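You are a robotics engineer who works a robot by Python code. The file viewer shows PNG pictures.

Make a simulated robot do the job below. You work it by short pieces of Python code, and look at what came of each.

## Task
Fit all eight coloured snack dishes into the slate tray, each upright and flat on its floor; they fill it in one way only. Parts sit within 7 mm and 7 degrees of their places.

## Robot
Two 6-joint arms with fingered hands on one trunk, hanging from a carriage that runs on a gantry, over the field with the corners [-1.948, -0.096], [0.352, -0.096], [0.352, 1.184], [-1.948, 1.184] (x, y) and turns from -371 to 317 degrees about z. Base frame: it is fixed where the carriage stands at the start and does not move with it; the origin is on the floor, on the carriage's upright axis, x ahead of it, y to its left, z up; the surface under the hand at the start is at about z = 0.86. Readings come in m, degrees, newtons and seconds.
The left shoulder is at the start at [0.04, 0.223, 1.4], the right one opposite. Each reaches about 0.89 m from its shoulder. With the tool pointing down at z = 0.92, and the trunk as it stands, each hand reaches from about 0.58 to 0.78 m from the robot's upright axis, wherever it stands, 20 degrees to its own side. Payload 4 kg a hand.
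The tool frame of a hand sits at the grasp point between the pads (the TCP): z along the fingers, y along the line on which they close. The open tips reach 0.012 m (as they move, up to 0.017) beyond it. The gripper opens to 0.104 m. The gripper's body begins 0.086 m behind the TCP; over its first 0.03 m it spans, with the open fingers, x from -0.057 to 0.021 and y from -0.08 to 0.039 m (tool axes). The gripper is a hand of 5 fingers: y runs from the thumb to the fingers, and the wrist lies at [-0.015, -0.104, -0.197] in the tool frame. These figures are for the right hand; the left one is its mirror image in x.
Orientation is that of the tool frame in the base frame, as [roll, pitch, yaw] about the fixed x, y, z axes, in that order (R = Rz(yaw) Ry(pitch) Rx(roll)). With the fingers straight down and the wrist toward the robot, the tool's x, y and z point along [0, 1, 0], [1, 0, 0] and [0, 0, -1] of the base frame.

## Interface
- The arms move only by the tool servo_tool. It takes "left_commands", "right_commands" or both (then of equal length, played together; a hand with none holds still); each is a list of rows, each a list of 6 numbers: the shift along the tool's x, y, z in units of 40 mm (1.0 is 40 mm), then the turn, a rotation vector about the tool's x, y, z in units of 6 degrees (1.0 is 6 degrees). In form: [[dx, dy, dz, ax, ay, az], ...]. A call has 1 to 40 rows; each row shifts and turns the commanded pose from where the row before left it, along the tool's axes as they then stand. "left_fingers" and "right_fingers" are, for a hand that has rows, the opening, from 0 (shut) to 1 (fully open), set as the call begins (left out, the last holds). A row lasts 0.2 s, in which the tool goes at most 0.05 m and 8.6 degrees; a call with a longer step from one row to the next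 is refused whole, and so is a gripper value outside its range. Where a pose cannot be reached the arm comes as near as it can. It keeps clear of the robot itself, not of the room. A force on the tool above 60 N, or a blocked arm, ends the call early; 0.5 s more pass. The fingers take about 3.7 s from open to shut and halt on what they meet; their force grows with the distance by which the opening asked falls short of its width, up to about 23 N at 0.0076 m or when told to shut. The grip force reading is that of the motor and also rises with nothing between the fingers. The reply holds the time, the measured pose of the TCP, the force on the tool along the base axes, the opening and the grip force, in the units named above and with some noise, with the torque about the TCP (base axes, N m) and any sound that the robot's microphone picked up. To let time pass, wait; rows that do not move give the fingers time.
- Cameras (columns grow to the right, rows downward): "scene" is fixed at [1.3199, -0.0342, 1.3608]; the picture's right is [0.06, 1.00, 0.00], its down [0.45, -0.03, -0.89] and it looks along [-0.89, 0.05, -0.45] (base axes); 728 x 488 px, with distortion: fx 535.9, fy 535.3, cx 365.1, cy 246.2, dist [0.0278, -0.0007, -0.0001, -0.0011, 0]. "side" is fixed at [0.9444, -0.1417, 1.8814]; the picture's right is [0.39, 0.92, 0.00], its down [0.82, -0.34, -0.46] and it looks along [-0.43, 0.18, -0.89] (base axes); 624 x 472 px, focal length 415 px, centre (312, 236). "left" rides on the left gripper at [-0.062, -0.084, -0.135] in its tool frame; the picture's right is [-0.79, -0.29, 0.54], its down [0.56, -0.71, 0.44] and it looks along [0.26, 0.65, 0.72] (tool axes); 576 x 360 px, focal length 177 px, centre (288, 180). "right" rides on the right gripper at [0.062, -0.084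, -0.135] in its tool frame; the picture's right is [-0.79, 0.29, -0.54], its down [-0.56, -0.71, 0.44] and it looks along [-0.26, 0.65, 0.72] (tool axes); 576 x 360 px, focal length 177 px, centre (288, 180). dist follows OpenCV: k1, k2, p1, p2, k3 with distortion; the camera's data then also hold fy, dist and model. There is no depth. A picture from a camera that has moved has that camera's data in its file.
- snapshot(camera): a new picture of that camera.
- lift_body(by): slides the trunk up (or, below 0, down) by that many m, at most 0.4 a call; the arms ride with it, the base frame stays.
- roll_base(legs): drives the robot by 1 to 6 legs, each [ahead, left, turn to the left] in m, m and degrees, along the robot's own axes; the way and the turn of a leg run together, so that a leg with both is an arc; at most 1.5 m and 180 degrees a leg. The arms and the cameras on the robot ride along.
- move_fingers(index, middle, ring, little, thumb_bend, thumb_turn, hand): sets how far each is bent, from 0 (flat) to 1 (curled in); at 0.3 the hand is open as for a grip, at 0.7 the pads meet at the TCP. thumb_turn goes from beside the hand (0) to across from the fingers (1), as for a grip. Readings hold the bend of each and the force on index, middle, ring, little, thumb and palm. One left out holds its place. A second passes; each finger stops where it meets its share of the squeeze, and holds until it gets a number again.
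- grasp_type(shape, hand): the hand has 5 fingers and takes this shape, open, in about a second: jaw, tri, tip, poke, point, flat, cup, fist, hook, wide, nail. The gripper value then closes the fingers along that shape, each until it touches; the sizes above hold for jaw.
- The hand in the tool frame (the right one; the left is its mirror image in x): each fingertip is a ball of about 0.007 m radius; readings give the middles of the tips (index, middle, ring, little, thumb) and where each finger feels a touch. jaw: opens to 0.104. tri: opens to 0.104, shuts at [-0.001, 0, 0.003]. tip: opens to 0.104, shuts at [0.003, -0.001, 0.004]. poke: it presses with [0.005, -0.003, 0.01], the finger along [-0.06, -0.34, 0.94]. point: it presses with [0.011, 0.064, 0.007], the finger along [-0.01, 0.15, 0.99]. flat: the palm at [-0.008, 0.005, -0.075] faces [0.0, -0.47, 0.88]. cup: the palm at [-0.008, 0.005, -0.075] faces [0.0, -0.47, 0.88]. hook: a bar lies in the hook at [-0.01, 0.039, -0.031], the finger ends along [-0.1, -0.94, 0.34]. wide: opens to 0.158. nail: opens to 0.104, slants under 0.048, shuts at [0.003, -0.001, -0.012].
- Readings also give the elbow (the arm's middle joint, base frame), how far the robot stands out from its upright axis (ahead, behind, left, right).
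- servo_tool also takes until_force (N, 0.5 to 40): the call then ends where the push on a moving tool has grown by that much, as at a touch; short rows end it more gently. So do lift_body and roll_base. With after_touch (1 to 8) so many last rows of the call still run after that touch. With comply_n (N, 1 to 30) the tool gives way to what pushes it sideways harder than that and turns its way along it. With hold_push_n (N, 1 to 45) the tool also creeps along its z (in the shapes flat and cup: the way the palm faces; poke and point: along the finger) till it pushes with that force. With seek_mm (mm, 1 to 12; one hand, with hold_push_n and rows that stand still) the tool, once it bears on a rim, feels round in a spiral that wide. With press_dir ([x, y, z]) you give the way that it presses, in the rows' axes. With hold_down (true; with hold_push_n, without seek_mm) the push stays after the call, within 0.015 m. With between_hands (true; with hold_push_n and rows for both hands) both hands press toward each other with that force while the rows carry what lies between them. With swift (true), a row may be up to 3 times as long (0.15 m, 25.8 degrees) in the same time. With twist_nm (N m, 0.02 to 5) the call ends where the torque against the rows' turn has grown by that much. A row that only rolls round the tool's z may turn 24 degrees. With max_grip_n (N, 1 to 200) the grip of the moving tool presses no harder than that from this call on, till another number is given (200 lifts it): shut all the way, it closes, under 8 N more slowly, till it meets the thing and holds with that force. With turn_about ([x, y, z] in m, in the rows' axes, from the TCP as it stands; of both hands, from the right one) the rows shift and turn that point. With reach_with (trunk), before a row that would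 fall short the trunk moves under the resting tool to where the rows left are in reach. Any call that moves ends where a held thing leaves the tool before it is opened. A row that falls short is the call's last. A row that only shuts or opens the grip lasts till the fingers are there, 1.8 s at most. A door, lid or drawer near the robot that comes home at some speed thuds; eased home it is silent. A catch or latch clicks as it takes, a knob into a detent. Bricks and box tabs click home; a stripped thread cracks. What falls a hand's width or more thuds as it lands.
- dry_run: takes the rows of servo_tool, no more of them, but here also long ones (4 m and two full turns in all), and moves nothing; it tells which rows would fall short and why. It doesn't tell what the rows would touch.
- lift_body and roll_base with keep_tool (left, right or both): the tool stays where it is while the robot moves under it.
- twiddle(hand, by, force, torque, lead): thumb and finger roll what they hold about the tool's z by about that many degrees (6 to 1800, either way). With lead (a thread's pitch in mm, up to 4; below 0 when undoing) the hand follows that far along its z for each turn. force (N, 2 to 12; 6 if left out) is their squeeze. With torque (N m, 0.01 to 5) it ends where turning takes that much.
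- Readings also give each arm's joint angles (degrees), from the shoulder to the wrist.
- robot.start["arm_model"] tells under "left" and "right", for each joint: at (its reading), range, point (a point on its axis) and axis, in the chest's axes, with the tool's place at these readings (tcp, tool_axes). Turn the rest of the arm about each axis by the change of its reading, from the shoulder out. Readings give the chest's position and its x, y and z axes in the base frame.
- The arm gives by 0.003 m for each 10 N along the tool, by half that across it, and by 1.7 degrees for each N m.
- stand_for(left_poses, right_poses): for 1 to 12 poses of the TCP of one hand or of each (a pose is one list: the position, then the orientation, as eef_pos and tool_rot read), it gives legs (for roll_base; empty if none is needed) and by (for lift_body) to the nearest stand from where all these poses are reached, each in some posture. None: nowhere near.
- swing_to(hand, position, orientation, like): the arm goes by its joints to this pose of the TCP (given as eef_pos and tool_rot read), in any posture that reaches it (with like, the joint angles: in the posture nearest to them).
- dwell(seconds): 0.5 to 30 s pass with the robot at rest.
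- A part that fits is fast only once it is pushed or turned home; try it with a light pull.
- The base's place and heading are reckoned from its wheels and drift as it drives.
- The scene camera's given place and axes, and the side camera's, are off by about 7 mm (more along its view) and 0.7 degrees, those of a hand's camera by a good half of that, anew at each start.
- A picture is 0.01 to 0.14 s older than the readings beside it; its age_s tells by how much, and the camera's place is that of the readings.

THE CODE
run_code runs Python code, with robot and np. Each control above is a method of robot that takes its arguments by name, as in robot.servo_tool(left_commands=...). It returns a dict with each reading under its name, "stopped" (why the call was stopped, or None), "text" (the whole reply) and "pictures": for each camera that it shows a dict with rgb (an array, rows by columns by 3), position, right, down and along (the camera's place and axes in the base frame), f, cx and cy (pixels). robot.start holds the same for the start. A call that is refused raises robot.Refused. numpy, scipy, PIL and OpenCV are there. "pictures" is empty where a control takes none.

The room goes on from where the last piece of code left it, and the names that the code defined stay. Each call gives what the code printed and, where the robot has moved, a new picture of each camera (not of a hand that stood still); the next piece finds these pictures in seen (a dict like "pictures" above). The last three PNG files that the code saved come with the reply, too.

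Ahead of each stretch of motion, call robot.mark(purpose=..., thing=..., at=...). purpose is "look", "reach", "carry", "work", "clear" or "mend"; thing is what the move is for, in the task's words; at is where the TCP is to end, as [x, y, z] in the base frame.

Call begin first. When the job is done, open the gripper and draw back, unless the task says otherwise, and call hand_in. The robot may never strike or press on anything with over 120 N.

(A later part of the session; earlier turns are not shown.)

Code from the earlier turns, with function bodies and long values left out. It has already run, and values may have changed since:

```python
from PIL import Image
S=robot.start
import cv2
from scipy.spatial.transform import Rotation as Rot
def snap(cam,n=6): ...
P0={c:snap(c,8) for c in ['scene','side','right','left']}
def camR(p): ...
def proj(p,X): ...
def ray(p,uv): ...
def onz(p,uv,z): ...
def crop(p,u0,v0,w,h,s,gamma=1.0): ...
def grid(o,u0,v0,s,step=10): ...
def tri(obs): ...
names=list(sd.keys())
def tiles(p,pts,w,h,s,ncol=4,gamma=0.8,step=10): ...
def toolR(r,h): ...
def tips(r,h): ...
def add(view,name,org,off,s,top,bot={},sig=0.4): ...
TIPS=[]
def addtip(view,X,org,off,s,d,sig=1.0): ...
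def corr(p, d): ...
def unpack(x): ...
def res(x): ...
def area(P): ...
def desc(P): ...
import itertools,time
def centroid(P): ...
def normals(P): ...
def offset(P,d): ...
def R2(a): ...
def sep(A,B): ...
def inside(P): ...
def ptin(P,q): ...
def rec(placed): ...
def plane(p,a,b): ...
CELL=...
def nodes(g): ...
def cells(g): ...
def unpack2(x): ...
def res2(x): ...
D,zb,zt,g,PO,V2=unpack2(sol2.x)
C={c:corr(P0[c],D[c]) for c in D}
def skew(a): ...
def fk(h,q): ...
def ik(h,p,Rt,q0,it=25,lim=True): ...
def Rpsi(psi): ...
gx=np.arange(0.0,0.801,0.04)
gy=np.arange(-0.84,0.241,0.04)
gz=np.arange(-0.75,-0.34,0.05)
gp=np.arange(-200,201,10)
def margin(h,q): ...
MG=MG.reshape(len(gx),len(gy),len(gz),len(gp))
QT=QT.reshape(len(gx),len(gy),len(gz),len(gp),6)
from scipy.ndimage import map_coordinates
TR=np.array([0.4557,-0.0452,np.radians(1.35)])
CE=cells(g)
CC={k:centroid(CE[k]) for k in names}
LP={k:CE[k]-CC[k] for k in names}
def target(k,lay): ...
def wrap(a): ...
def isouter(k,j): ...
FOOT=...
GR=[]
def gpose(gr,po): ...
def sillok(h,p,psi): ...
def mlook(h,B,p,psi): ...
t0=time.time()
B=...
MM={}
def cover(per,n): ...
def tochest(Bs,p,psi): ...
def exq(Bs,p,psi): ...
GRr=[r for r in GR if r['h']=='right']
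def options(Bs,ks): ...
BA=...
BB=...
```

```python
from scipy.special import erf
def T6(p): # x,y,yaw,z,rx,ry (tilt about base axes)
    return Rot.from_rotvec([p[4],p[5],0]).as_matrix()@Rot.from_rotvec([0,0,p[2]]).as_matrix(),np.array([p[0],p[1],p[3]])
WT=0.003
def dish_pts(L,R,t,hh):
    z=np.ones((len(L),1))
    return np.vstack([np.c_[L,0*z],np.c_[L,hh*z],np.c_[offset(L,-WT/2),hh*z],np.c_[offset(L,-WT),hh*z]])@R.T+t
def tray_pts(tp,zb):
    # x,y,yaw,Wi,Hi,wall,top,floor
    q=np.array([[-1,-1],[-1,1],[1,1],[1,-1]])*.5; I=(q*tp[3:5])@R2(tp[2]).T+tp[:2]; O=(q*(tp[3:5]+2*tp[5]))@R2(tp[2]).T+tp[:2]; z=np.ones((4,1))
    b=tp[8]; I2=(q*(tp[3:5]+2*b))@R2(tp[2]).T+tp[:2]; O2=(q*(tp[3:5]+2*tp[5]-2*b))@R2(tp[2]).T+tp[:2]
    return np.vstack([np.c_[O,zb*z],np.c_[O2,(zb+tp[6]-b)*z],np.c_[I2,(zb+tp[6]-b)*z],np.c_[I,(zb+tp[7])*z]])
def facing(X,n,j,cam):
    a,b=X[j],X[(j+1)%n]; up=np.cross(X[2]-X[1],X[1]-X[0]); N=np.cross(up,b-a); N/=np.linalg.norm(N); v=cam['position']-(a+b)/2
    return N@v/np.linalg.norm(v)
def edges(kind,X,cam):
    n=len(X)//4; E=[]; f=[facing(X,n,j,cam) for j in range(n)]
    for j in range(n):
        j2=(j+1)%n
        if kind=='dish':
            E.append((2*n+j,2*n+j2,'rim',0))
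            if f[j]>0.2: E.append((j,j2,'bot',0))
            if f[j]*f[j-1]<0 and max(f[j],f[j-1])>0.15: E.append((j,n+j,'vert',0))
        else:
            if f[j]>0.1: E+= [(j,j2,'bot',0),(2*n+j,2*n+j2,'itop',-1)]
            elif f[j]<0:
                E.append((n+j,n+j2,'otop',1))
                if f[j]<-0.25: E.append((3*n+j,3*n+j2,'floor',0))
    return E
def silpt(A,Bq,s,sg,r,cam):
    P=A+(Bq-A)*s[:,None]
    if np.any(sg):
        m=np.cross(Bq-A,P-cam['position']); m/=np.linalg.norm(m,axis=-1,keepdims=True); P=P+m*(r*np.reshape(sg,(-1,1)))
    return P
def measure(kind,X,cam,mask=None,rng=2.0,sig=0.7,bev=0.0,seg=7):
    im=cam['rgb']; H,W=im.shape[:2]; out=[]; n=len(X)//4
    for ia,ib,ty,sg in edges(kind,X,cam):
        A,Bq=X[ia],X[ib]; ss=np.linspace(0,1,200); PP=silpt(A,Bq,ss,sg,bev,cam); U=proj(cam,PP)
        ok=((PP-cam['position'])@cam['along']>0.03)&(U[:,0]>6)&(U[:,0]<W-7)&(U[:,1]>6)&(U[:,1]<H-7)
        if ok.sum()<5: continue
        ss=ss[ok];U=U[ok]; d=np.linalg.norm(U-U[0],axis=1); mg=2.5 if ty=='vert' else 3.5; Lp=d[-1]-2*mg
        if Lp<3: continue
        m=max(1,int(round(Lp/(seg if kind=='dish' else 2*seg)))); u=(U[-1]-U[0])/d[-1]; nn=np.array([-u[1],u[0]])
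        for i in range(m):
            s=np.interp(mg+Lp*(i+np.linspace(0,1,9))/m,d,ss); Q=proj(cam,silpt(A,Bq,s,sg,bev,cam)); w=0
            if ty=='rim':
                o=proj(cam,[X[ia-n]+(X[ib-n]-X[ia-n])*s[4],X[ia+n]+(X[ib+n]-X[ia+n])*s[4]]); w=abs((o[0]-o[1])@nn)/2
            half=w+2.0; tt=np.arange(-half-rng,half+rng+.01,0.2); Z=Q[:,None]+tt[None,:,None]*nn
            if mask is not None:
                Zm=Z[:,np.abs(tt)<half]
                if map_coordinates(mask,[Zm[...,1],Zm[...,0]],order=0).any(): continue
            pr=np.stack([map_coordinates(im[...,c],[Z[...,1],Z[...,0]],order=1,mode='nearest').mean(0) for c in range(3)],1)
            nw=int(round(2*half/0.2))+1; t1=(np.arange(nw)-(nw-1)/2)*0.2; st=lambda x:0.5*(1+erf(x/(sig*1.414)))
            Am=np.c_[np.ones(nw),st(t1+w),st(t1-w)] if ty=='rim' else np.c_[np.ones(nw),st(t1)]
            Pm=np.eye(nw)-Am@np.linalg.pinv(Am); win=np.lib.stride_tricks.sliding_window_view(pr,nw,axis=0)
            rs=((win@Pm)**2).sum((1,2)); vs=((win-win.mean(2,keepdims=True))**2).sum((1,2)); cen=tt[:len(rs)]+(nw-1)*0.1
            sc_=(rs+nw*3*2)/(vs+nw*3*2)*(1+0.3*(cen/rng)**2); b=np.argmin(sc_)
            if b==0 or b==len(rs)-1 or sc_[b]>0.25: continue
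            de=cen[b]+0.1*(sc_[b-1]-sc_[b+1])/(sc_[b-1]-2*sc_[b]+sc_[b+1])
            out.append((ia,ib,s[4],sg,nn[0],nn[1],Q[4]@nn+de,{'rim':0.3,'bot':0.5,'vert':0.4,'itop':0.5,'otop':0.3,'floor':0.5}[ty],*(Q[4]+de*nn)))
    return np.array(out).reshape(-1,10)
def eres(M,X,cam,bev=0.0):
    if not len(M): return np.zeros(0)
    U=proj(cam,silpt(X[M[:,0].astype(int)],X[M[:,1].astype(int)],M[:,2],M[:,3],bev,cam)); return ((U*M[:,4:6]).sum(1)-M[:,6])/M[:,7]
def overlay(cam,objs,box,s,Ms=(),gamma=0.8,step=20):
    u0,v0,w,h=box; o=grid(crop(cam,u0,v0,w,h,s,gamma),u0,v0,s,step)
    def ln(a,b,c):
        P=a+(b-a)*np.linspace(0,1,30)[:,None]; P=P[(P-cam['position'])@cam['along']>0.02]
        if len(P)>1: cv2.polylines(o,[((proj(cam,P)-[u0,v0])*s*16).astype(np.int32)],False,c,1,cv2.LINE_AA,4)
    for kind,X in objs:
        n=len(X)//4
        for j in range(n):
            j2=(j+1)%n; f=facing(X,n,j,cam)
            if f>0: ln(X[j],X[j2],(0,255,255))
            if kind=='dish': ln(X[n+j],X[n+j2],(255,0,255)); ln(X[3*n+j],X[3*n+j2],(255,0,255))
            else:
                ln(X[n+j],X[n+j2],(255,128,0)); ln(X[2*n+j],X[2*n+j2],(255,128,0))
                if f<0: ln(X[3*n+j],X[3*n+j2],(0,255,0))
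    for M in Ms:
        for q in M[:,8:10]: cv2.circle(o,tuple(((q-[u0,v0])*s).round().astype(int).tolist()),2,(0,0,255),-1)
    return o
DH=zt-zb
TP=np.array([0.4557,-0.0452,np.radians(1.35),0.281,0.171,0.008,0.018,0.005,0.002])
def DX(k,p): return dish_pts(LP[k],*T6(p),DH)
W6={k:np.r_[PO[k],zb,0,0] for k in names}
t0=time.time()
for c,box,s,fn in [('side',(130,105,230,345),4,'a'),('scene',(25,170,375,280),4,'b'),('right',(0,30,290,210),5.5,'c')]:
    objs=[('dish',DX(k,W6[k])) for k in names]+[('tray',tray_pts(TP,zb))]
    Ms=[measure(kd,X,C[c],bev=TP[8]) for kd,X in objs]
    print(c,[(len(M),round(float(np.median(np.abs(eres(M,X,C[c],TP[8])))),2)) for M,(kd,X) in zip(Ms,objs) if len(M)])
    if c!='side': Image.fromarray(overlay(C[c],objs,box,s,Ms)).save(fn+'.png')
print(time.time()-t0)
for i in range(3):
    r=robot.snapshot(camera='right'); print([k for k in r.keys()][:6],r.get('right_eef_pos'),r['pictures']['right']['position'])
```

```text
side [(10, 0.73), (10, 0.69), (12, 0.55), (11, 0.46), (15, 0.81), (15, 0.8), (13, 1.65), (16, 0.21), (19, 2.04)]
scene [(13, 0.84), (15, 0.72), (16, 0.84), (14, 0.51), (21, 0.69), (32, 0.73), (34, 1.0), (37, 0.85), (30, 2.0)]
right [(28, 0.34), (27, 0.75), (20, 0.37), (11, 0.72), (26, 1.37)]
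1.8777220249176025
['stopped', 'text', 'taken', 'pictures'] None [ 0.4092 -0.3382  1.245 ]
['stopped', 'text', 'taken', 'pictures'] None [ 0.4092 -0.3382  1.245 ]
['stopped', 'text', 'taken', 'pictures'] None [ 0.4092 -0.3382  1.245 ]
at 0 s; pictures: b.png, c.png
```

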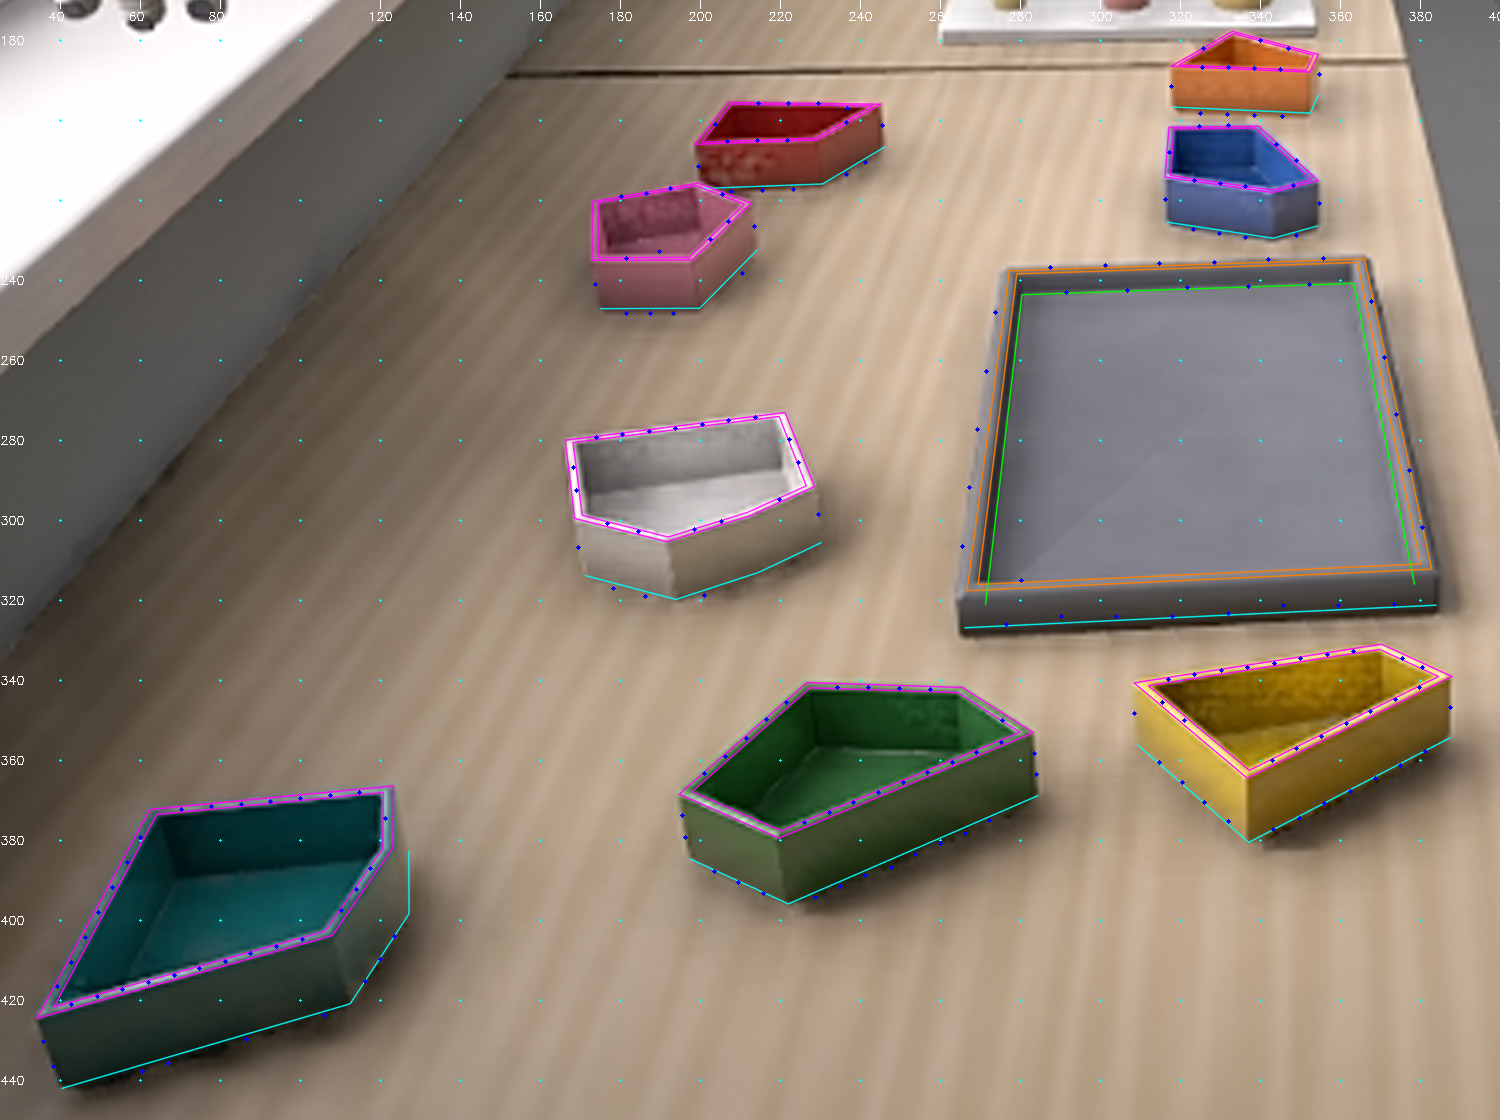

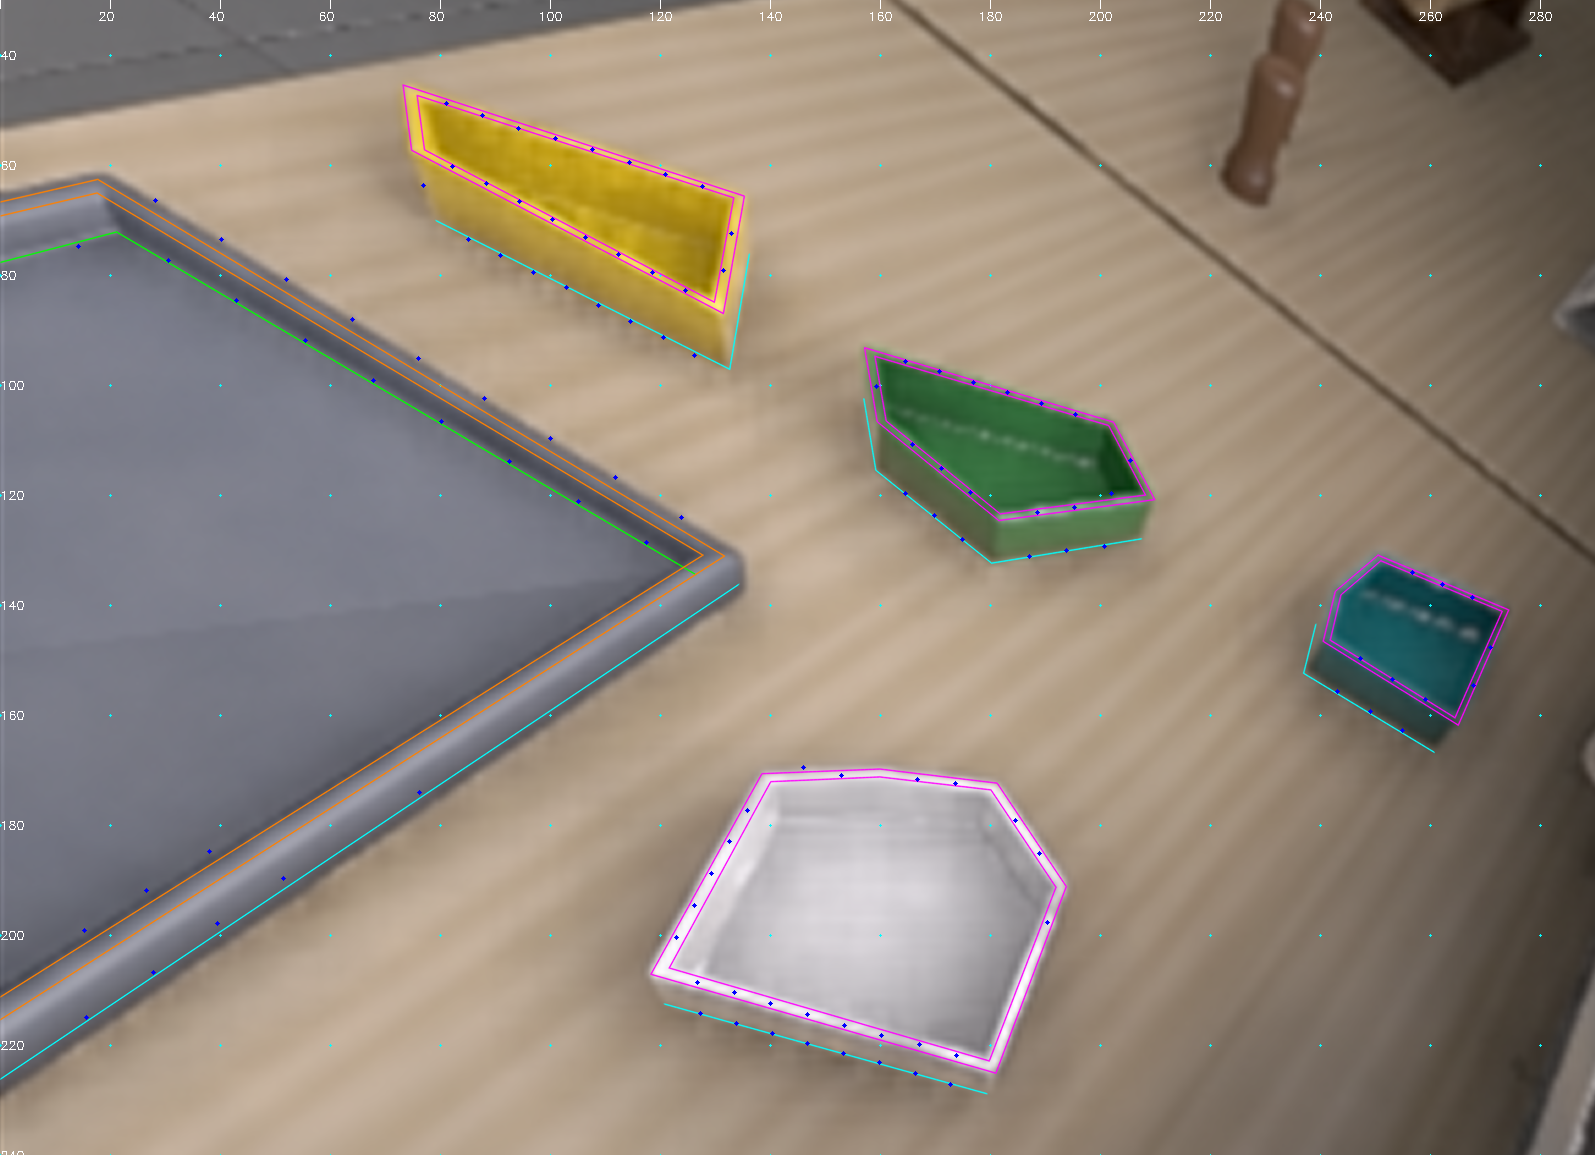

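```python
WT=0.0038
def getgr(k,j,side): return [r for r in GRr if r['k']==k and r['j']==j and r['side']==side][0]
def gm(Bs,gr):
    a=gpose(gr,PO[gr['k']]); b=gpose(gr,target(gr['k'],0))
    return np.min([exq(Bs,[*c[0],z],c[1])[1] for c in (a,b) for z in (0.887,0.935)],0)
BA=np.array([[x,y,th,z] for x in np.arange(0.0,0.301,0.025) for y in np.arange(-0.06,0.25,0.03) for th in np.arange(20,56,5) for z in [1.46,1.48,1.5,1.52,1.54]])
cand=[('yellow',2,1),('teal',4,1),('green',4,-1),('green',3,1),('green',2,1),('white',4,1),('white',0,1),('white',5,1)]
m=np.array([gm(BA,getgr(*c)) for c in cand])
for sel in [(0,1,2,5),(0,1,2,6),(0,1,3,5),(0,1,3,6),(0,1,4,7),(0,1,4,5)]:
    s_=m[list(sel)].min(0)+0.1*m[list(sel)].mean(0); i=np.argmax(s_); print([cand[j] for j in sel[2:]],BA[i],m[:,i].round(0))
```

```text
[('green', 4, -1), ('white', 4, 1)] [ 0.075 -0.03  40.     1.46 ] [31. 18. 16.  1. 20. 17.  6. 15.]
[('green', 4, -1), ('white', 0, 1)] [ 0.15  0.09 35.    1.5 ] [29. 16. 14. 13. 18.  6. 16. 14.]
[('green', 3, 1), ('white', 4, 1)] [ 0.15  0.   40.    1.54] [26. 16. 14. 16. 16. 18.  6. 13.]
[('green', 3, 1), ('white', 0, 1)] [ 0.2   0.15 25.    1.46] [23. 20.  6. 15. 21. -7. 14.  6.]
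[('green', 2, 1), ('white', 5, 1)] [ 0.125  0.03  40.     1.5  ] [32. 20. 15.  9. 19. 11. 12. 19.]
[('green', 2, 1), ('white', 4, 1)] [ 0.075 -0.06  45.     1.48 ] [31. 19. 16.  1. 20. 21.  6. 14.]
at 0 s; pictures: none, as the robot has not moved
```

```python
def show(r,h='right'):
    print('t',r.get('time_s'),'stopped',r['stopped'],'pos',r[h+'_eef_pos'],'rot',r[h+'_tool_rot'],'F',r[h+'_wrist_force'],'T',r[h+'_ft_torque'],'open',r[h+'_opening'],'grip',r[h+'_gripper_force'],'ff',r[h+'_finger forces'],'q',r[h+'_joint angles'],'chest',r['chest position'],r['robot x, y, heading'])
gy_=getgr('yellow',2,1); a=gpose(gy_,PO['yellow']); print(a)
robot.mark(purpose='reach',thing='yellow snack dish',at=[float(a[0][0]),float(a[0][1]),0.888])
r=robot.grasp_type(shape='tri',hand='right'); show(r); print(r['right_fingertips'],r['right_bend'])
r=robot.lift_body(by=0.10); show(r)
VW=[dict(r=S,stand=0,right=P0['right'],scene=P0['scene'],side=P0['side'])]
VW.append(dict(r=r,stand=0,right=snap('right')))
r=robot.roll_base(legs=[[0.1545,0.0127,37]]); show(r); print(r['text'])
VW.append(dict(r=r,stand=1,right=snap('right'),scene=snap('scene',2),side=snap('side',2)))
```

```text
(array([0.7165, 0.0042]), np.float64(35.268692679856464))
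t 0.9 stopped None pos [0.4944, -0.4, 1.1105] rot [180.0, 0.1, 90.1] F [-0.4, -0.3, -0.4] T [0.01, 0.01, -0.01] open 0.1039 grip 0.1 ff [0.0, 0.1, 0.0, 0.1, 0.1, 0.0] q [10.1, 39.4, 0.0, 121.3, 34.5, -88.4, 19.2] chest [0.0004, 0.0006, 1.3996] [-0.0021, -0.0011, -0.1]
[[0.011, 0.0578, 0.0034], [-0.0104, 0.0591, 0.0044], [-0.0255, -0.0075, -0.0496], [-0.0418, -0.0115, -0.0549], [-0.0002, -0.059, 0.0019]] [0.3, 0.3, 0.92, 0.92, 0.3, 0.98]
t 2.7 stopped None pos [0.4958, -0.3987, 1.2087] rot [-179.9, 0.0, 90.1] F [0.0, 0.5, 0.4] T [0.03, -0.01, 0.0] open 0.1039 grip 0.0 ff [0.0, 0.1, 0.0, 0.0, 0.0, 0.0] q [10.2, 39.2, 0.0, 121.3, 34.4, -88.6, 19.1] chest [-0.0003, 0.0006, 1.4978] [-0.0021, -0.0011, -0.1]
t 4.9 stopped None pos [0.7747, 0.0333, 1.2097] rot [-179.9, 0.1, 126.6] F [0.6, 0.3, 0.0] T [0.0, 0.03, 0.01] open 0.1039 grip 0.1 ff [0.0, 0.0, 0.0, 0.0, 0.1, 0.0] q [10.2, 39.5, 0.0, 121.3, 34.6, -88.6, 19.2] chest [0.1396, 0.0597, 1.4981] [0.14, 0.0623, 36.4]
time_s: 4.9
left_eef_pos: [0.3626, 0.7533, 1.2095]
left_tool_rot: [-180.0, 0.0, 126.6]
left_wrist_force: [-0.4, 0.6, 1.0]
left_ft_torque: [0.03, -0.02, 0.0]
left_opening: 0.1036
left_gripper_force: 0.1
left_shape: jaw
left_bend: [0.3, 0.3, 0.3, 0.3, 0.3, 0.98]
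left_finger forces: [0.0, 0.0, 0.0, 0.0, 0.0, 0.0]
left_fingertips: [[-0.0119, 0.0582, 0.0034], [0.0096, 0.059, 0.0043], [0.0309, 0.058, -0.0006], [0.0541, 0.0559, -0.0175], [-0.0002, -0.0591, 0.0015]]
left_joint angles: [29.7, 27.0, 0.0, 96.5, 26.8, -88.5, 3.0]
left_elbow: [0.09, 0.493, 1.2466]
right_eef_pos: [0.7747, 0.0333, 1.2097]
right_tool_rot: [-179.9, 0.1, 126.6]
right_wrist_force: [0.6, 0.3, 0.0]
right_ft_torque: [0.0, 0.03, 0.01]
right_opening: 0.1039
right_gripper_force: 0.1
right_shape: tri
right_bend: [0.3, 0.3, 0.95, 0.96, 0.3, 0.98]
right_finger forces: [0.0, 0.0, 0.0, 0.0, 0.1, 0.0]
right_fingertips: [[0.011, 0.0578, 0.0034], [-0.0104, 0.0591, 0.0044], [-0.0264, -0.0082, -0.0554], [-0.0419, -0.0101, -0.0617], [0.0002, -0.0604, 0.0022]]
right_joint angles: [10.2, 39.5, 0.0, 121.3, 34.6, -88.6, 19.2]
right_elbow: [0.4948, -0.2238, 1.2424]
trunk travel left (down, up): [-0.672, 0.128]
robot x, y, heading: [0.14, 0.0623, 36.4]
stands out: [0.668, 0.094, 0.487, 0.519]
chest position: [0.1396, 0.0597, 1.4981]
chest axes: [[0.804, 0.5946, -0.0001], [-0.5946, 0.804, -0.0001], [0.0, 0.0002, 1.0]]
at 5 s; pictures: scene, right, left, side
```

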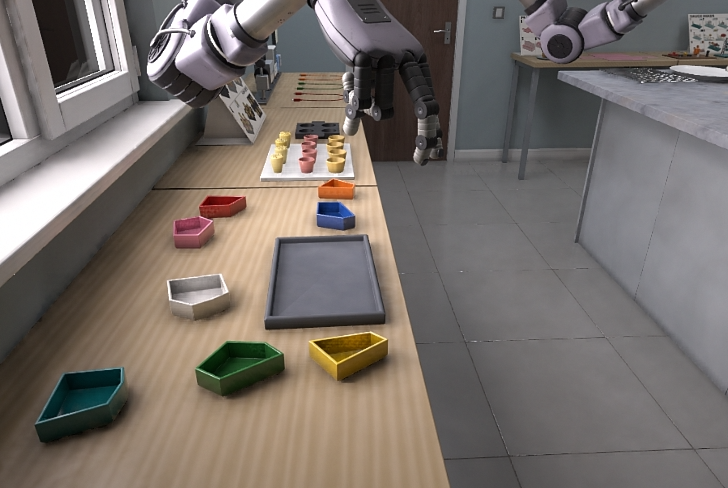

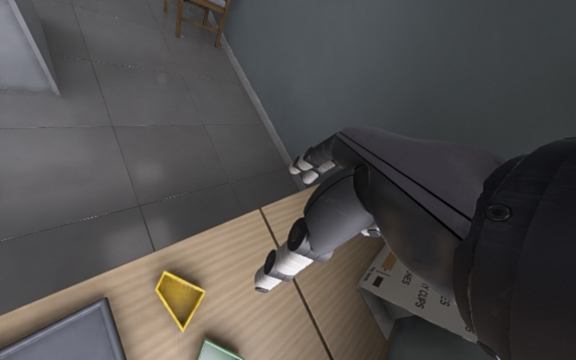

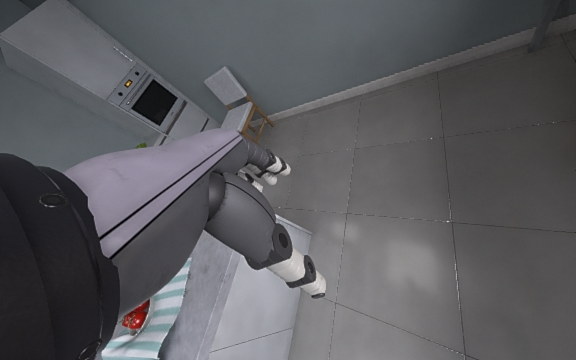

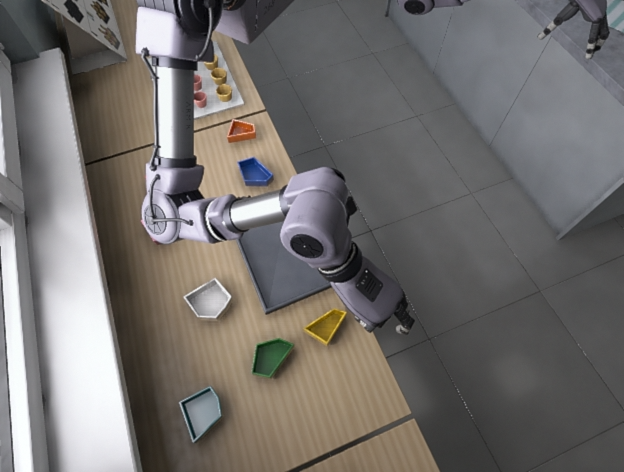

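```python
from scipy.spatial.transform import Slerp
LAST=r
def cur(r=None):
    r=r or LAST; return np.array(r['right_eef_pos']),toolR(r,'right')
def psiof(R): return np.degrees(np.arctan2(R[1,1],R[0,1]))
def torows(p,R,path):
    rows=[]
    for p2,R2_ in path:
        rows.append([*(R.T@(p2-p)/0.04),*(np.degrees(Rot.from_matrix(R.T@R2_).as_rotvec())/6)]); p,R=p2,R2_
    return np.array(rows).tolist()
def ease(n):
    w=np.minimum(1,np.minimum(np.arange(n)+0.8,n-np.arange(n)-0.4)/2.2); return np.cumsum(w)/w.sum()
def line(p,R,p2,R2_,v=0.035,w=7):
    d=np.linalg.norm(p2-p); a=np.degrees(Rot.from_matrix(R.T@R2_).magnitude()); n=1
    while np.diff(np.r_[0,ease(n)]).max()*max(d/v,a/w)>1: n+=1
    sl=Slerp([0,1],Rot.from_matrix([R,R2_])); return [(p+(p2-p)*s,sl(min(s,1)).as_matrix()) for s in ease(n)]
CMD=cur()
def run(path,fing=None,**kw):
    global LAST,CMD
    rows=torows(*CMD,path)
    if fing is not None: kw['right_fingers']=fing
    r=robot.servo_tool(right_commands=rows,**kw); LAST=r; show(r)
    p,R=cur(r); print('   err mm',((p-path[-1][0])*1000).round(1),'deg',np.degrees(Rot.from_matrix(R@path[-1][1].T).as_rotvec()).round(2),len(rows),'rows',r.get('sound',''))
    CMD=path[-1] if not r['stopped'] else (p,R)
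    return r
def goto(p,R,v=0.035,**kw): return run(line(*CMD,np.array(p,float),R,v),**kw)
r=goto([a[0][0]+0.008,a[0][1]+0.004,0.985],Rpsi(a[1]),fing=0.28)
print(r['right_fingertips'])
VW.append(dict(r=r,stand=1,right=snap('right'),scene=snap('scene',2),side=snap('side',2)))
```

```text
t 7.2 stopped None pos [0.7244, 0.0081, 0.9849] rot [179.8, 0.2, 125.2] F [-0.7, -0.3, 1.1] T [0.01, -0.03, -0.01] open 0.0288 grip 0.0 ff [0.0, 0.0, 0.1, 0.0, 0.0, 0.0] q [-9.4, 23.4, 0.0, 104.5, 17.8, -57.1, 8.5] chest [0.1398, 0.0601, 1.4981] [0.1403, 0.0624, 36.4]
   err mm [-0.1 -0.1 -0.1] deg [-0.05 -0.28 -0.07] 9 rows 
[[0.0075, 0.0221, 0.0035], [-0.0092, 0.0215, 0.0044], [-0.0264, -0.0075, -0.0563], [-0.0419, -0.0101, -0.0617], [0.0001, -0.023, 0.0026]]
at 7 s; pictures: scene, right, side
```

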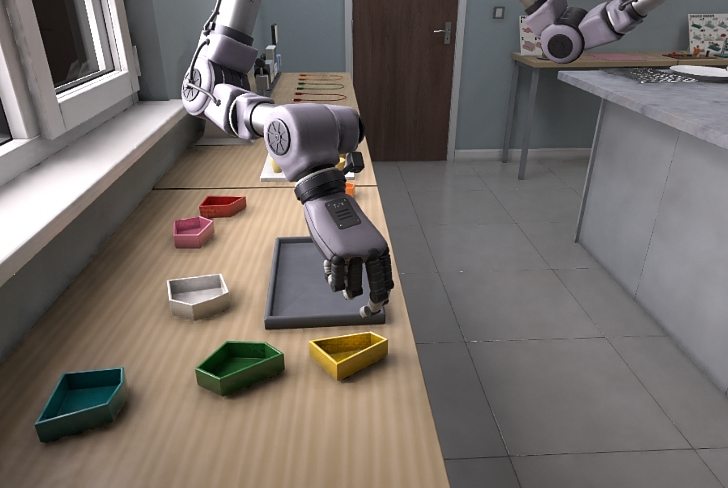

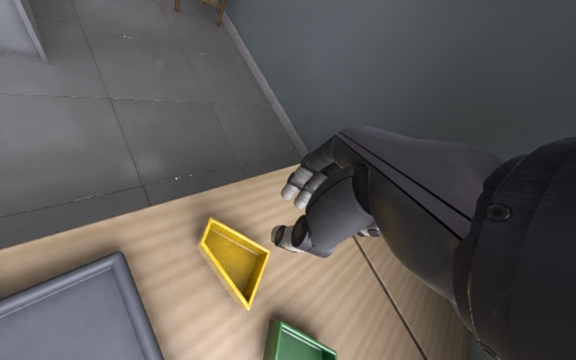

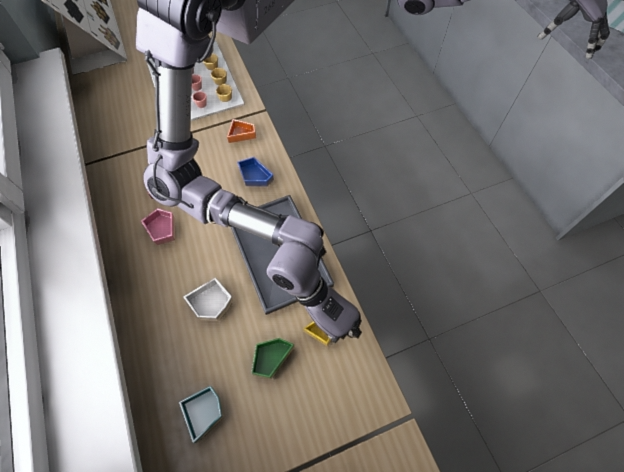

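```python
# general bundle fit: params in dict PA with priors PR (mean, sd)
PA={};PR={}
def par(n,v,sd,mean=None): PA[n]=np.array(v,float); PR[n]=(np.array(v if mean is None else mean,float),np.broadcast_to(np.array(sd,float),PA[n].shape).copy())
s6=np.array([.005,.005,.008,.009,.009,.009])
par('scene',D['scene'],s6,np.zeros(6)); par('side',D['side'],s6,np.zeros(6)); par('right',D['right'],s6*.55,np.zeros(6))
par('z',[zb,DH],[0.008,0.005],[0.86,DH]); par('g',g,0.004)
TP[5]=0.010; par('tray',TP,[.02,.02,.05,.01,.01,.003,.004,.002,.001])
par('st0',[0,0,0],1e-6); par('st1',[0,0,0],[.01,.01,.015])
for k in names: par(k+'0',PO[k],[.05,.05,.3])
HM=np.zeros((360,576),np.uint8)
cv2.fillPoly(HM,[np.array([(576,138),(500,155),(440,130),(345,122),(300,155),(284,168),(278,197),(290,222),(268,226),(250,285),(266,297),(335,255),(385,240),(470,335),(475,360),(576,360)])],1)
def standT(n):
    s=PA['st%d'%n]; R=Rot.from_rotvec([0,0,s[2]]).as_matrix(); c=np.array([0.45,-0.05,0]); return R,c-R@c+[s[0],s[1],0]   # reported -> world
def hcam(p,stand,dv=None):
    q=corr(p,PA['right']+(0 if dv is None else dv)); R,t=standT(stand); q['position']=R@q['position']+t
    for n in ['right','down','along']: q[n]=R@q[n]
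    return q
def vcam(i,c): return hcam(VW[i][c],VW[i]['stand'],PA['v%d'%i]) if c=='right' else corr(VW[i][c],PA[c])
_cc={}
def shape(k):
    key=PA['g'].tobytes()
    if key not in _cc:
        if len(_cc)>200: _cc.clear()
        CE=cells(PA['g']); _cc[key]={n:CE[n]-CC[n] for n in names}
    return _cc[key][k]
def objX(o):
    if o=='tray': return tray_pts(PA['tray'],PA['z'][0])
    z=PA['z'][0]+(0 if o[-1]=='0' else PA['tray'][7]); return dish_pts(shape(o[:-1]),*T6([*PA[o],z,0,0]),PA['z'][1])
kind=lambda o:'tray' if o=='tray' else 'dish'
def tipmask(p,r):
    m=np.zeros((360,576),np.uint8)
    cv2.fillPoly(m,[np.array([(576,138),(500,155),(440,130),(345,122),(300,155),(300,215),(305,255),(335,258),(385,240),(470,335),(475,360),(576,360)])],1)
    U=proj(corr(p,PA['right']),tips(r,'right'))
    for i,b in [(0,(315,160)),(1,(320,170)),(4,(318,230))]: cv2.line(m,tuple(U[i].astype(int).tolist()),b,1,26)
    return m
def hullmask(m,cam,X):
    X=X[(X-cam['position'])@cam['along']>0.02]
    if len(X)>2: cv2.fillConvexPoly(m,cv2.convexHull(np.clip(proj(cam,X),-5000,5000).round().astype(np.int32)),1)
ME={}
def remeasure(i,c,objs,rng=2.0):
    if 'v%d'%i not in PA: par('v%d'%i,np.zeros(6),[.0004]*3+[.001]*3)
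    cam=vcam(i,c); m=tipmask(VW[i][c],VW[i]['r']) if c=='right' else np.zeros(cam['rgb'].shape[:2],np.uint8)
    if c+'mask' in VW[i]: m=m|VW[i][c+'mask']
    for o in objs:
        m2=m.copy()
        if o=='tray':
            for o2 in objs:
                if o2!='tray' and o2[-1]!='0': hullmask(m2,cam,objX(o2))
        M=measure(kind(o),objX(o),cam,m2,rng,bev=PA['tray'][8])
        if o!='tray' and o[-1]!='0': M=M[M[:,7]==0.3]
        ME.pop((i,c,o),None)
        if len(M)>2: ME[i,c,o]=M
EXTRA=[]
def blocks(only=None):
    Bk=[]
    for (i,c,o),M in ME.items():
        dep=[c,'z',o]+(['g'] if o!='tray' else [])+(['tray'] if o[-1] not in '0y' else [])+(['st%d'%VW[i]['stand'],'v%d'%i] if c=='right' else [])
        Bk.append((dep,lambda i=i,c=c,o=o,M=M:eres(M,objX(o),vcam(i,c),PA['tray'][8]),True))
    for v,X,uv,s in TIPS: Bk.append(([v],lambda v=v,X=X,uv=uv,s=s:(proj(corr(P0[v],PA[v]),X)[0]-uv)/s,True))
    return Bk+EXTRA
def solve(free=None,it=4,c0=1.5):
    free=list(PA) if free is None else free; ix={};n=0
    for f in free: ix[f]=np.arange(n,n+len(PA[f])); n+=len(PA[f])
    Bk=[b for b in blocks() if any(d in ix for d in b[0])]
    for _ in range(it):
        H=np.zeros((n,n)); gq=np.zeros(n)
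        for dep,fn,rob in Bk:
            r0=fn(); J=[];I=[]
            for d in dep:
                if d not in ix: continue
                for j in range(len(PA[d])):
                    old=PA[d][j]; PA[d][j]=old+1e-6; J.append((fn()-r0)/1e-6); PA[d][j]=old; I.append(ix[d][j])
            J=np.array(J).T; w=(1/(1+(r0/c0)**2) if rob else np.ones(len(r0)))*min(1,12/len(r0))
            H[np.ix_(I,I)]+=J.T@(J*w[:,None]); gq[I]+=J.T@(w*r0)
        for f in free: H[ix[f],ix[f]]+=1/PR[f][1]**2; gq[ix[f]]+=(PA[f]-PR[f][0])/PR[f][1]**2
        dx=-np.linalg.solve(H,gq)
        for f in free: PA[f]=PA[f]+dx[ix[f]]
    sdv=np.sqrt(np.diag(np.linalg.inv(H))); return {f:sdv[ix[f]] for f in free}
def report(SD,ks):
    for k in ks: print(k,(PA[k]*1000).round(1),'+-',(SD[k]*1000).round(1))
ALL0=[k+'0' for k in names]+['tray']
for i in range(4): VW[i]['objs']=list(ALL0)
t0=time.time()
for it in range(2):
    for c in ['scene','side','right']: remeasure(0,c,ALL0)
    remeasure(1,'right',ALL0); SD=solve(it=2)
for rg in [6,4,2]:
    for i in [2,3]: remeasure(i,'right',ALL0,rg)
    solve(['st1'],c0=rg*2)
for it in range(2):
    SD=solve(it=2)
    for i in range(4): remeasure(i,'right',ALL0)
report(SD,['scene','side','right','z','g','tray','st1','v0','v1','v2','v3']); print(time.time()-t0)
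def ov(i,c,box,s,objs=None,extra=[]):
    objs=objs or VW[i]['objs']; return overlay(vcam(i,c),[(kind(o),objX(o)) for o in objs]+extra,box,s,[ME[i,c,o] for o in objs if (i,c,o) in ME])
def drawtips(o,cam,r,stand,box,s):
    R,t=standT(stand); X=tips(r,'right')@R.T+t
    for x in X[[0,1,4]]:
        u=(proj(cam,x)[0]-box[:2])*s; cv2.circle(o,tuple(u.astype(int).tolist()),int(s*cam['f']*0.0075/((x-cam['position'])@cam['along'])),(255,0,0),1)
    return o
box=(80,160,280,200); Image.fromarray(drawtips(ov(3,'right',box,5),vcam(3,'right'),r,1,box,5)).save('a.png')
box=(300,230,110,110); Image.fromarray(drawtips(crop(VW[3]['scene'],*box,7,0.6),vcam(3,'scene'),r,1,box,7)).save('b.png')
```

```text
scene [ 6.   3.7  6.6  6.8  7.1 -0.2] +- [2.1 0.9 0.8 1.  2.1 0.9]
side [-2.7 -2.5  1.   0.8 -6.6 -2.3] +- [3.2 2.7 1.2 2.8 2.9 1.9]
right [ 0.1  0.6 -3.9  3.5 -6.8 -1.1] +- [1.  1.5 1.  1.8 1.9 1.6]
z [863.9  29.2] +- [1.1 0.2]
g [280.2 170.5  93.9  93.7  54.5 132.9 185.1  68.8 162.3 209.3  59.8  69.7  88.1  86.3 120.4  97.3 156.2  68.1 207.3  95.1 247.1  86.7   1.1] +- [1.7 1.  1.3 0.8 1.1 1.4 1.4 0.9 1.1 1.3 0.8 1.1 1.1 1.  1.1 0.8 1.  0.8 1.4 0.8 1.4 0.6 0.2]
tray [457.6 -45.3  19.  282.2 175.1   8.4  18.6   5.    1.8] +- [1.5 0.5 2.8 1.2 0.8 0.4 0.7 0.8 0.9]
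st1 [ -1.    2.4 -23.2] +- [1.  1.5 2.2]
v0 [ 0.1 -0.1 -0.1  0.   0.   0.6] +- [0.4 0.4 0.4 0.8 0.8 0.8]
v1 [-0.   0.  -0.   0.2 -0.3 -0.7] +- [0.4 0.4 0.4 0.8 0.8 0.8]
v2 [ 0.1 -0.1 -0.1 -0.5  0.5  1. ] +- [0.4 0.4 0.4 0.9 0.9 0.9]
v3 [-0.1  0.2  0.2  0.5 -0.5 -0.9] +- [0.4 0.4 0.4 0.9 1.  0.9]
3.8632538318634033
at 7 s; pictures: a.png, b.png
```

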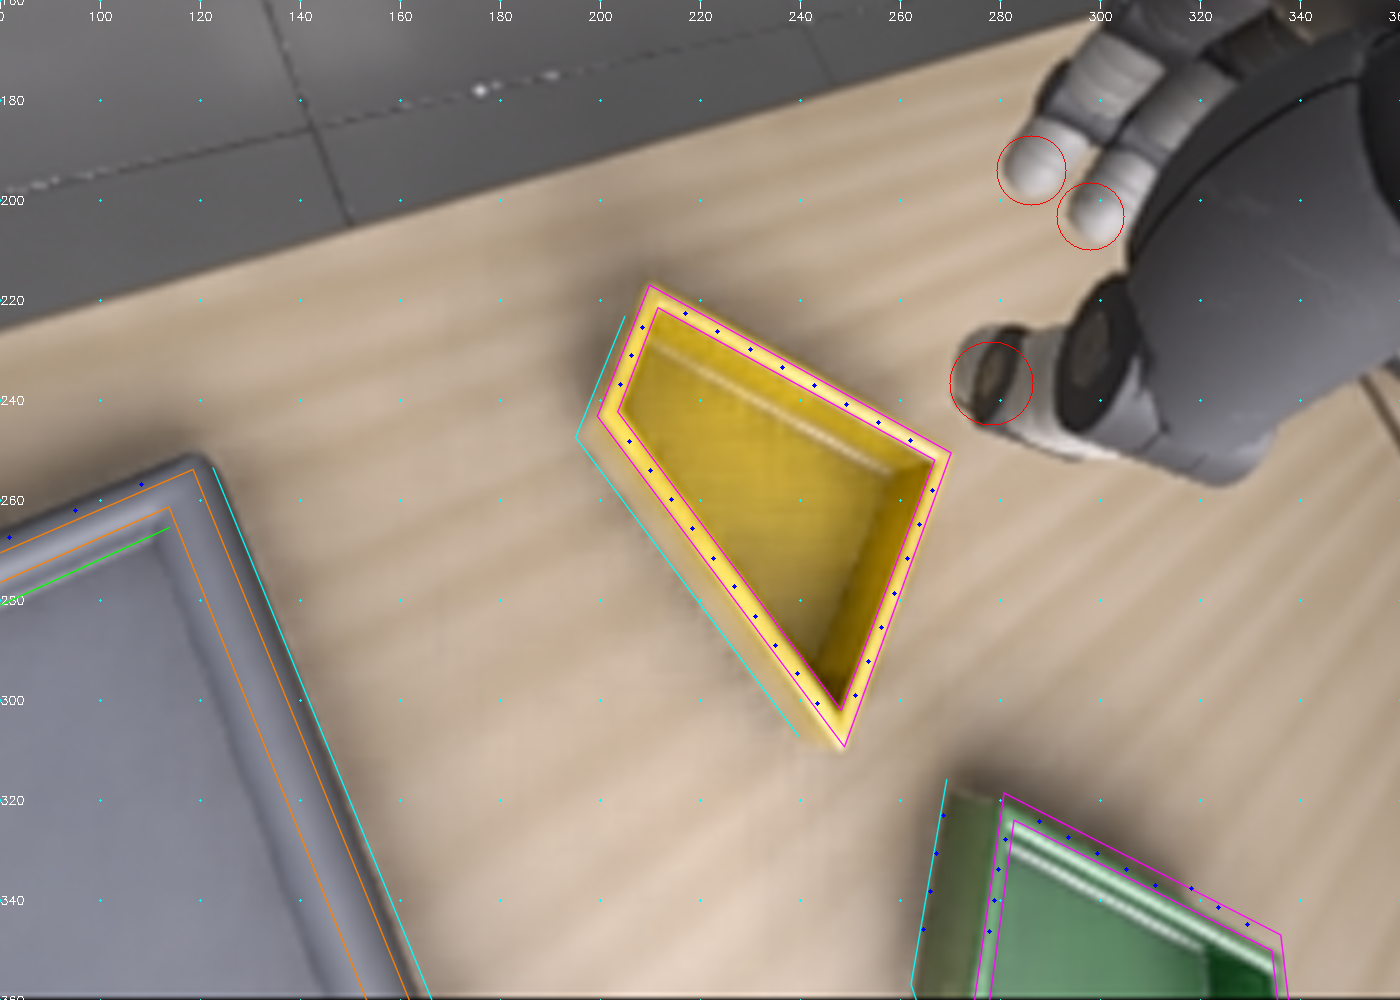

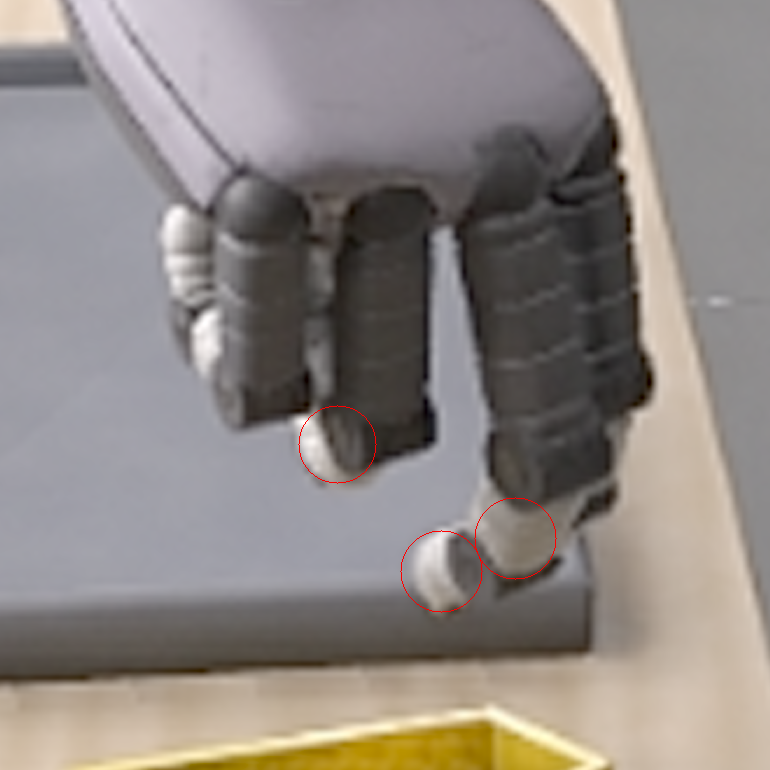

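```python
STAND=1
def w2r(p,R):
    Rs,t=standT(STAND); return Rs.T@(np.array(p,float)-t),Rs.T@R
def r2w(p,R):
    Rs,t=standT(STAND); return Rs@p+t,Rs@R
def grip_local(gr):
    P=shape(gr['k']); n=normals(P)[gr['j']]; u=np.array([n[1],-n[0]]); y=n*gr['side']
    return n*(P[gr['j']]@n-WT/2)+u*gr['s'],np.degrees(np.arctan2(y[1],y[0]))
def gripw(gr,po,z):
    c,an=grip_local(gr); R=Rpsi(an+np.degrees(po[2])); return np.r_[po[:2]+R2(po[2])@c,z]+R@[0.001,0.0005,0],R
OBJS=list(ALL0)
def newview(cams=('right',),n=5):
    v=dict(r=LAST,stand=STAND,objs=list(OBJS))
    for c in cams: v[c]=snap(c,n if c=='right' else 2)
    VW.append(v); i=len(VW)-1; par('v%d'%i,np.zeros(6),[.0004]*3+[.001]*3); return i
r=goto(*w2r(*gripw(gy_,PA['yellow0'],0.912)),v=0.025,fing=0.2)
i=newview(('right','scene'))
for it in range(2): remeasure(i,'right',OBJS); SD=solve(it=2)
report(SD,['right','z','tray','st1','v%d'%i]); print(r2w(*cur())[0]-gripw(gy_,PA['yellow0'],0.912)[0])
box=(0,110,400,250); Image.fromarray(drawtips(ov(i,'right',box,4),vcam(i,'right'),r,1,box,4)).save('a.png')
box=(295,280,110,110); Image.fromarray(drawtips(crop(VW[i]['scene'],*box,7,0.6),vcam(i,'scene'),r,1,box,7)).save('b.png')
```

```text
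t 8.7 stopped None pos [0.7153, 0.0066, 0.9124] rot [179.9, 0.1, 125.6] F [-0.3, -0.7, 0.1] T [0.01, 0.01, 0.01] open 0.0199 grip 0.1 ff [0.1, 0.1, 0.0, 0.0, 0.1, 0.0] q [-8.3, 18.1, 0.0, 91.9, 16.7, -46.5, 2.1] chest [0.1399, 0.0599, 1.4981] [0.1403, 0.0624, 36.4]
   err mm [-1.  -1.2  0.4] deg [-0.02 -0.14  0.01] 5 rows 
right [-0.   0.3 -4.2  2.9 -6.5 -1.6] +- [1.  1.5 0.9 1.7 1.8 1.6]
z [864.2  28.9] +- [1.  0.2]
tray [457.6 -45.5  18.5 282.7 175.6   8.   18.4   4.2   1.9] +- [1.4 0.5 2.7 1.1 0.7 0.4 0.7 0.8 0.9]
st1 [ -0.9   2.5 -22.2] +- [1.  1.4 2. ]
v4 [-0.2 -0.3 -0.3 -0.2 -0.4  0.2] +- [0.3 0.3 0.3 0.9 1.  0.9]
[-0.0011 -0.001   0.0004]
at 9 s; pictures: scene, right, side, a.png, b.png
```

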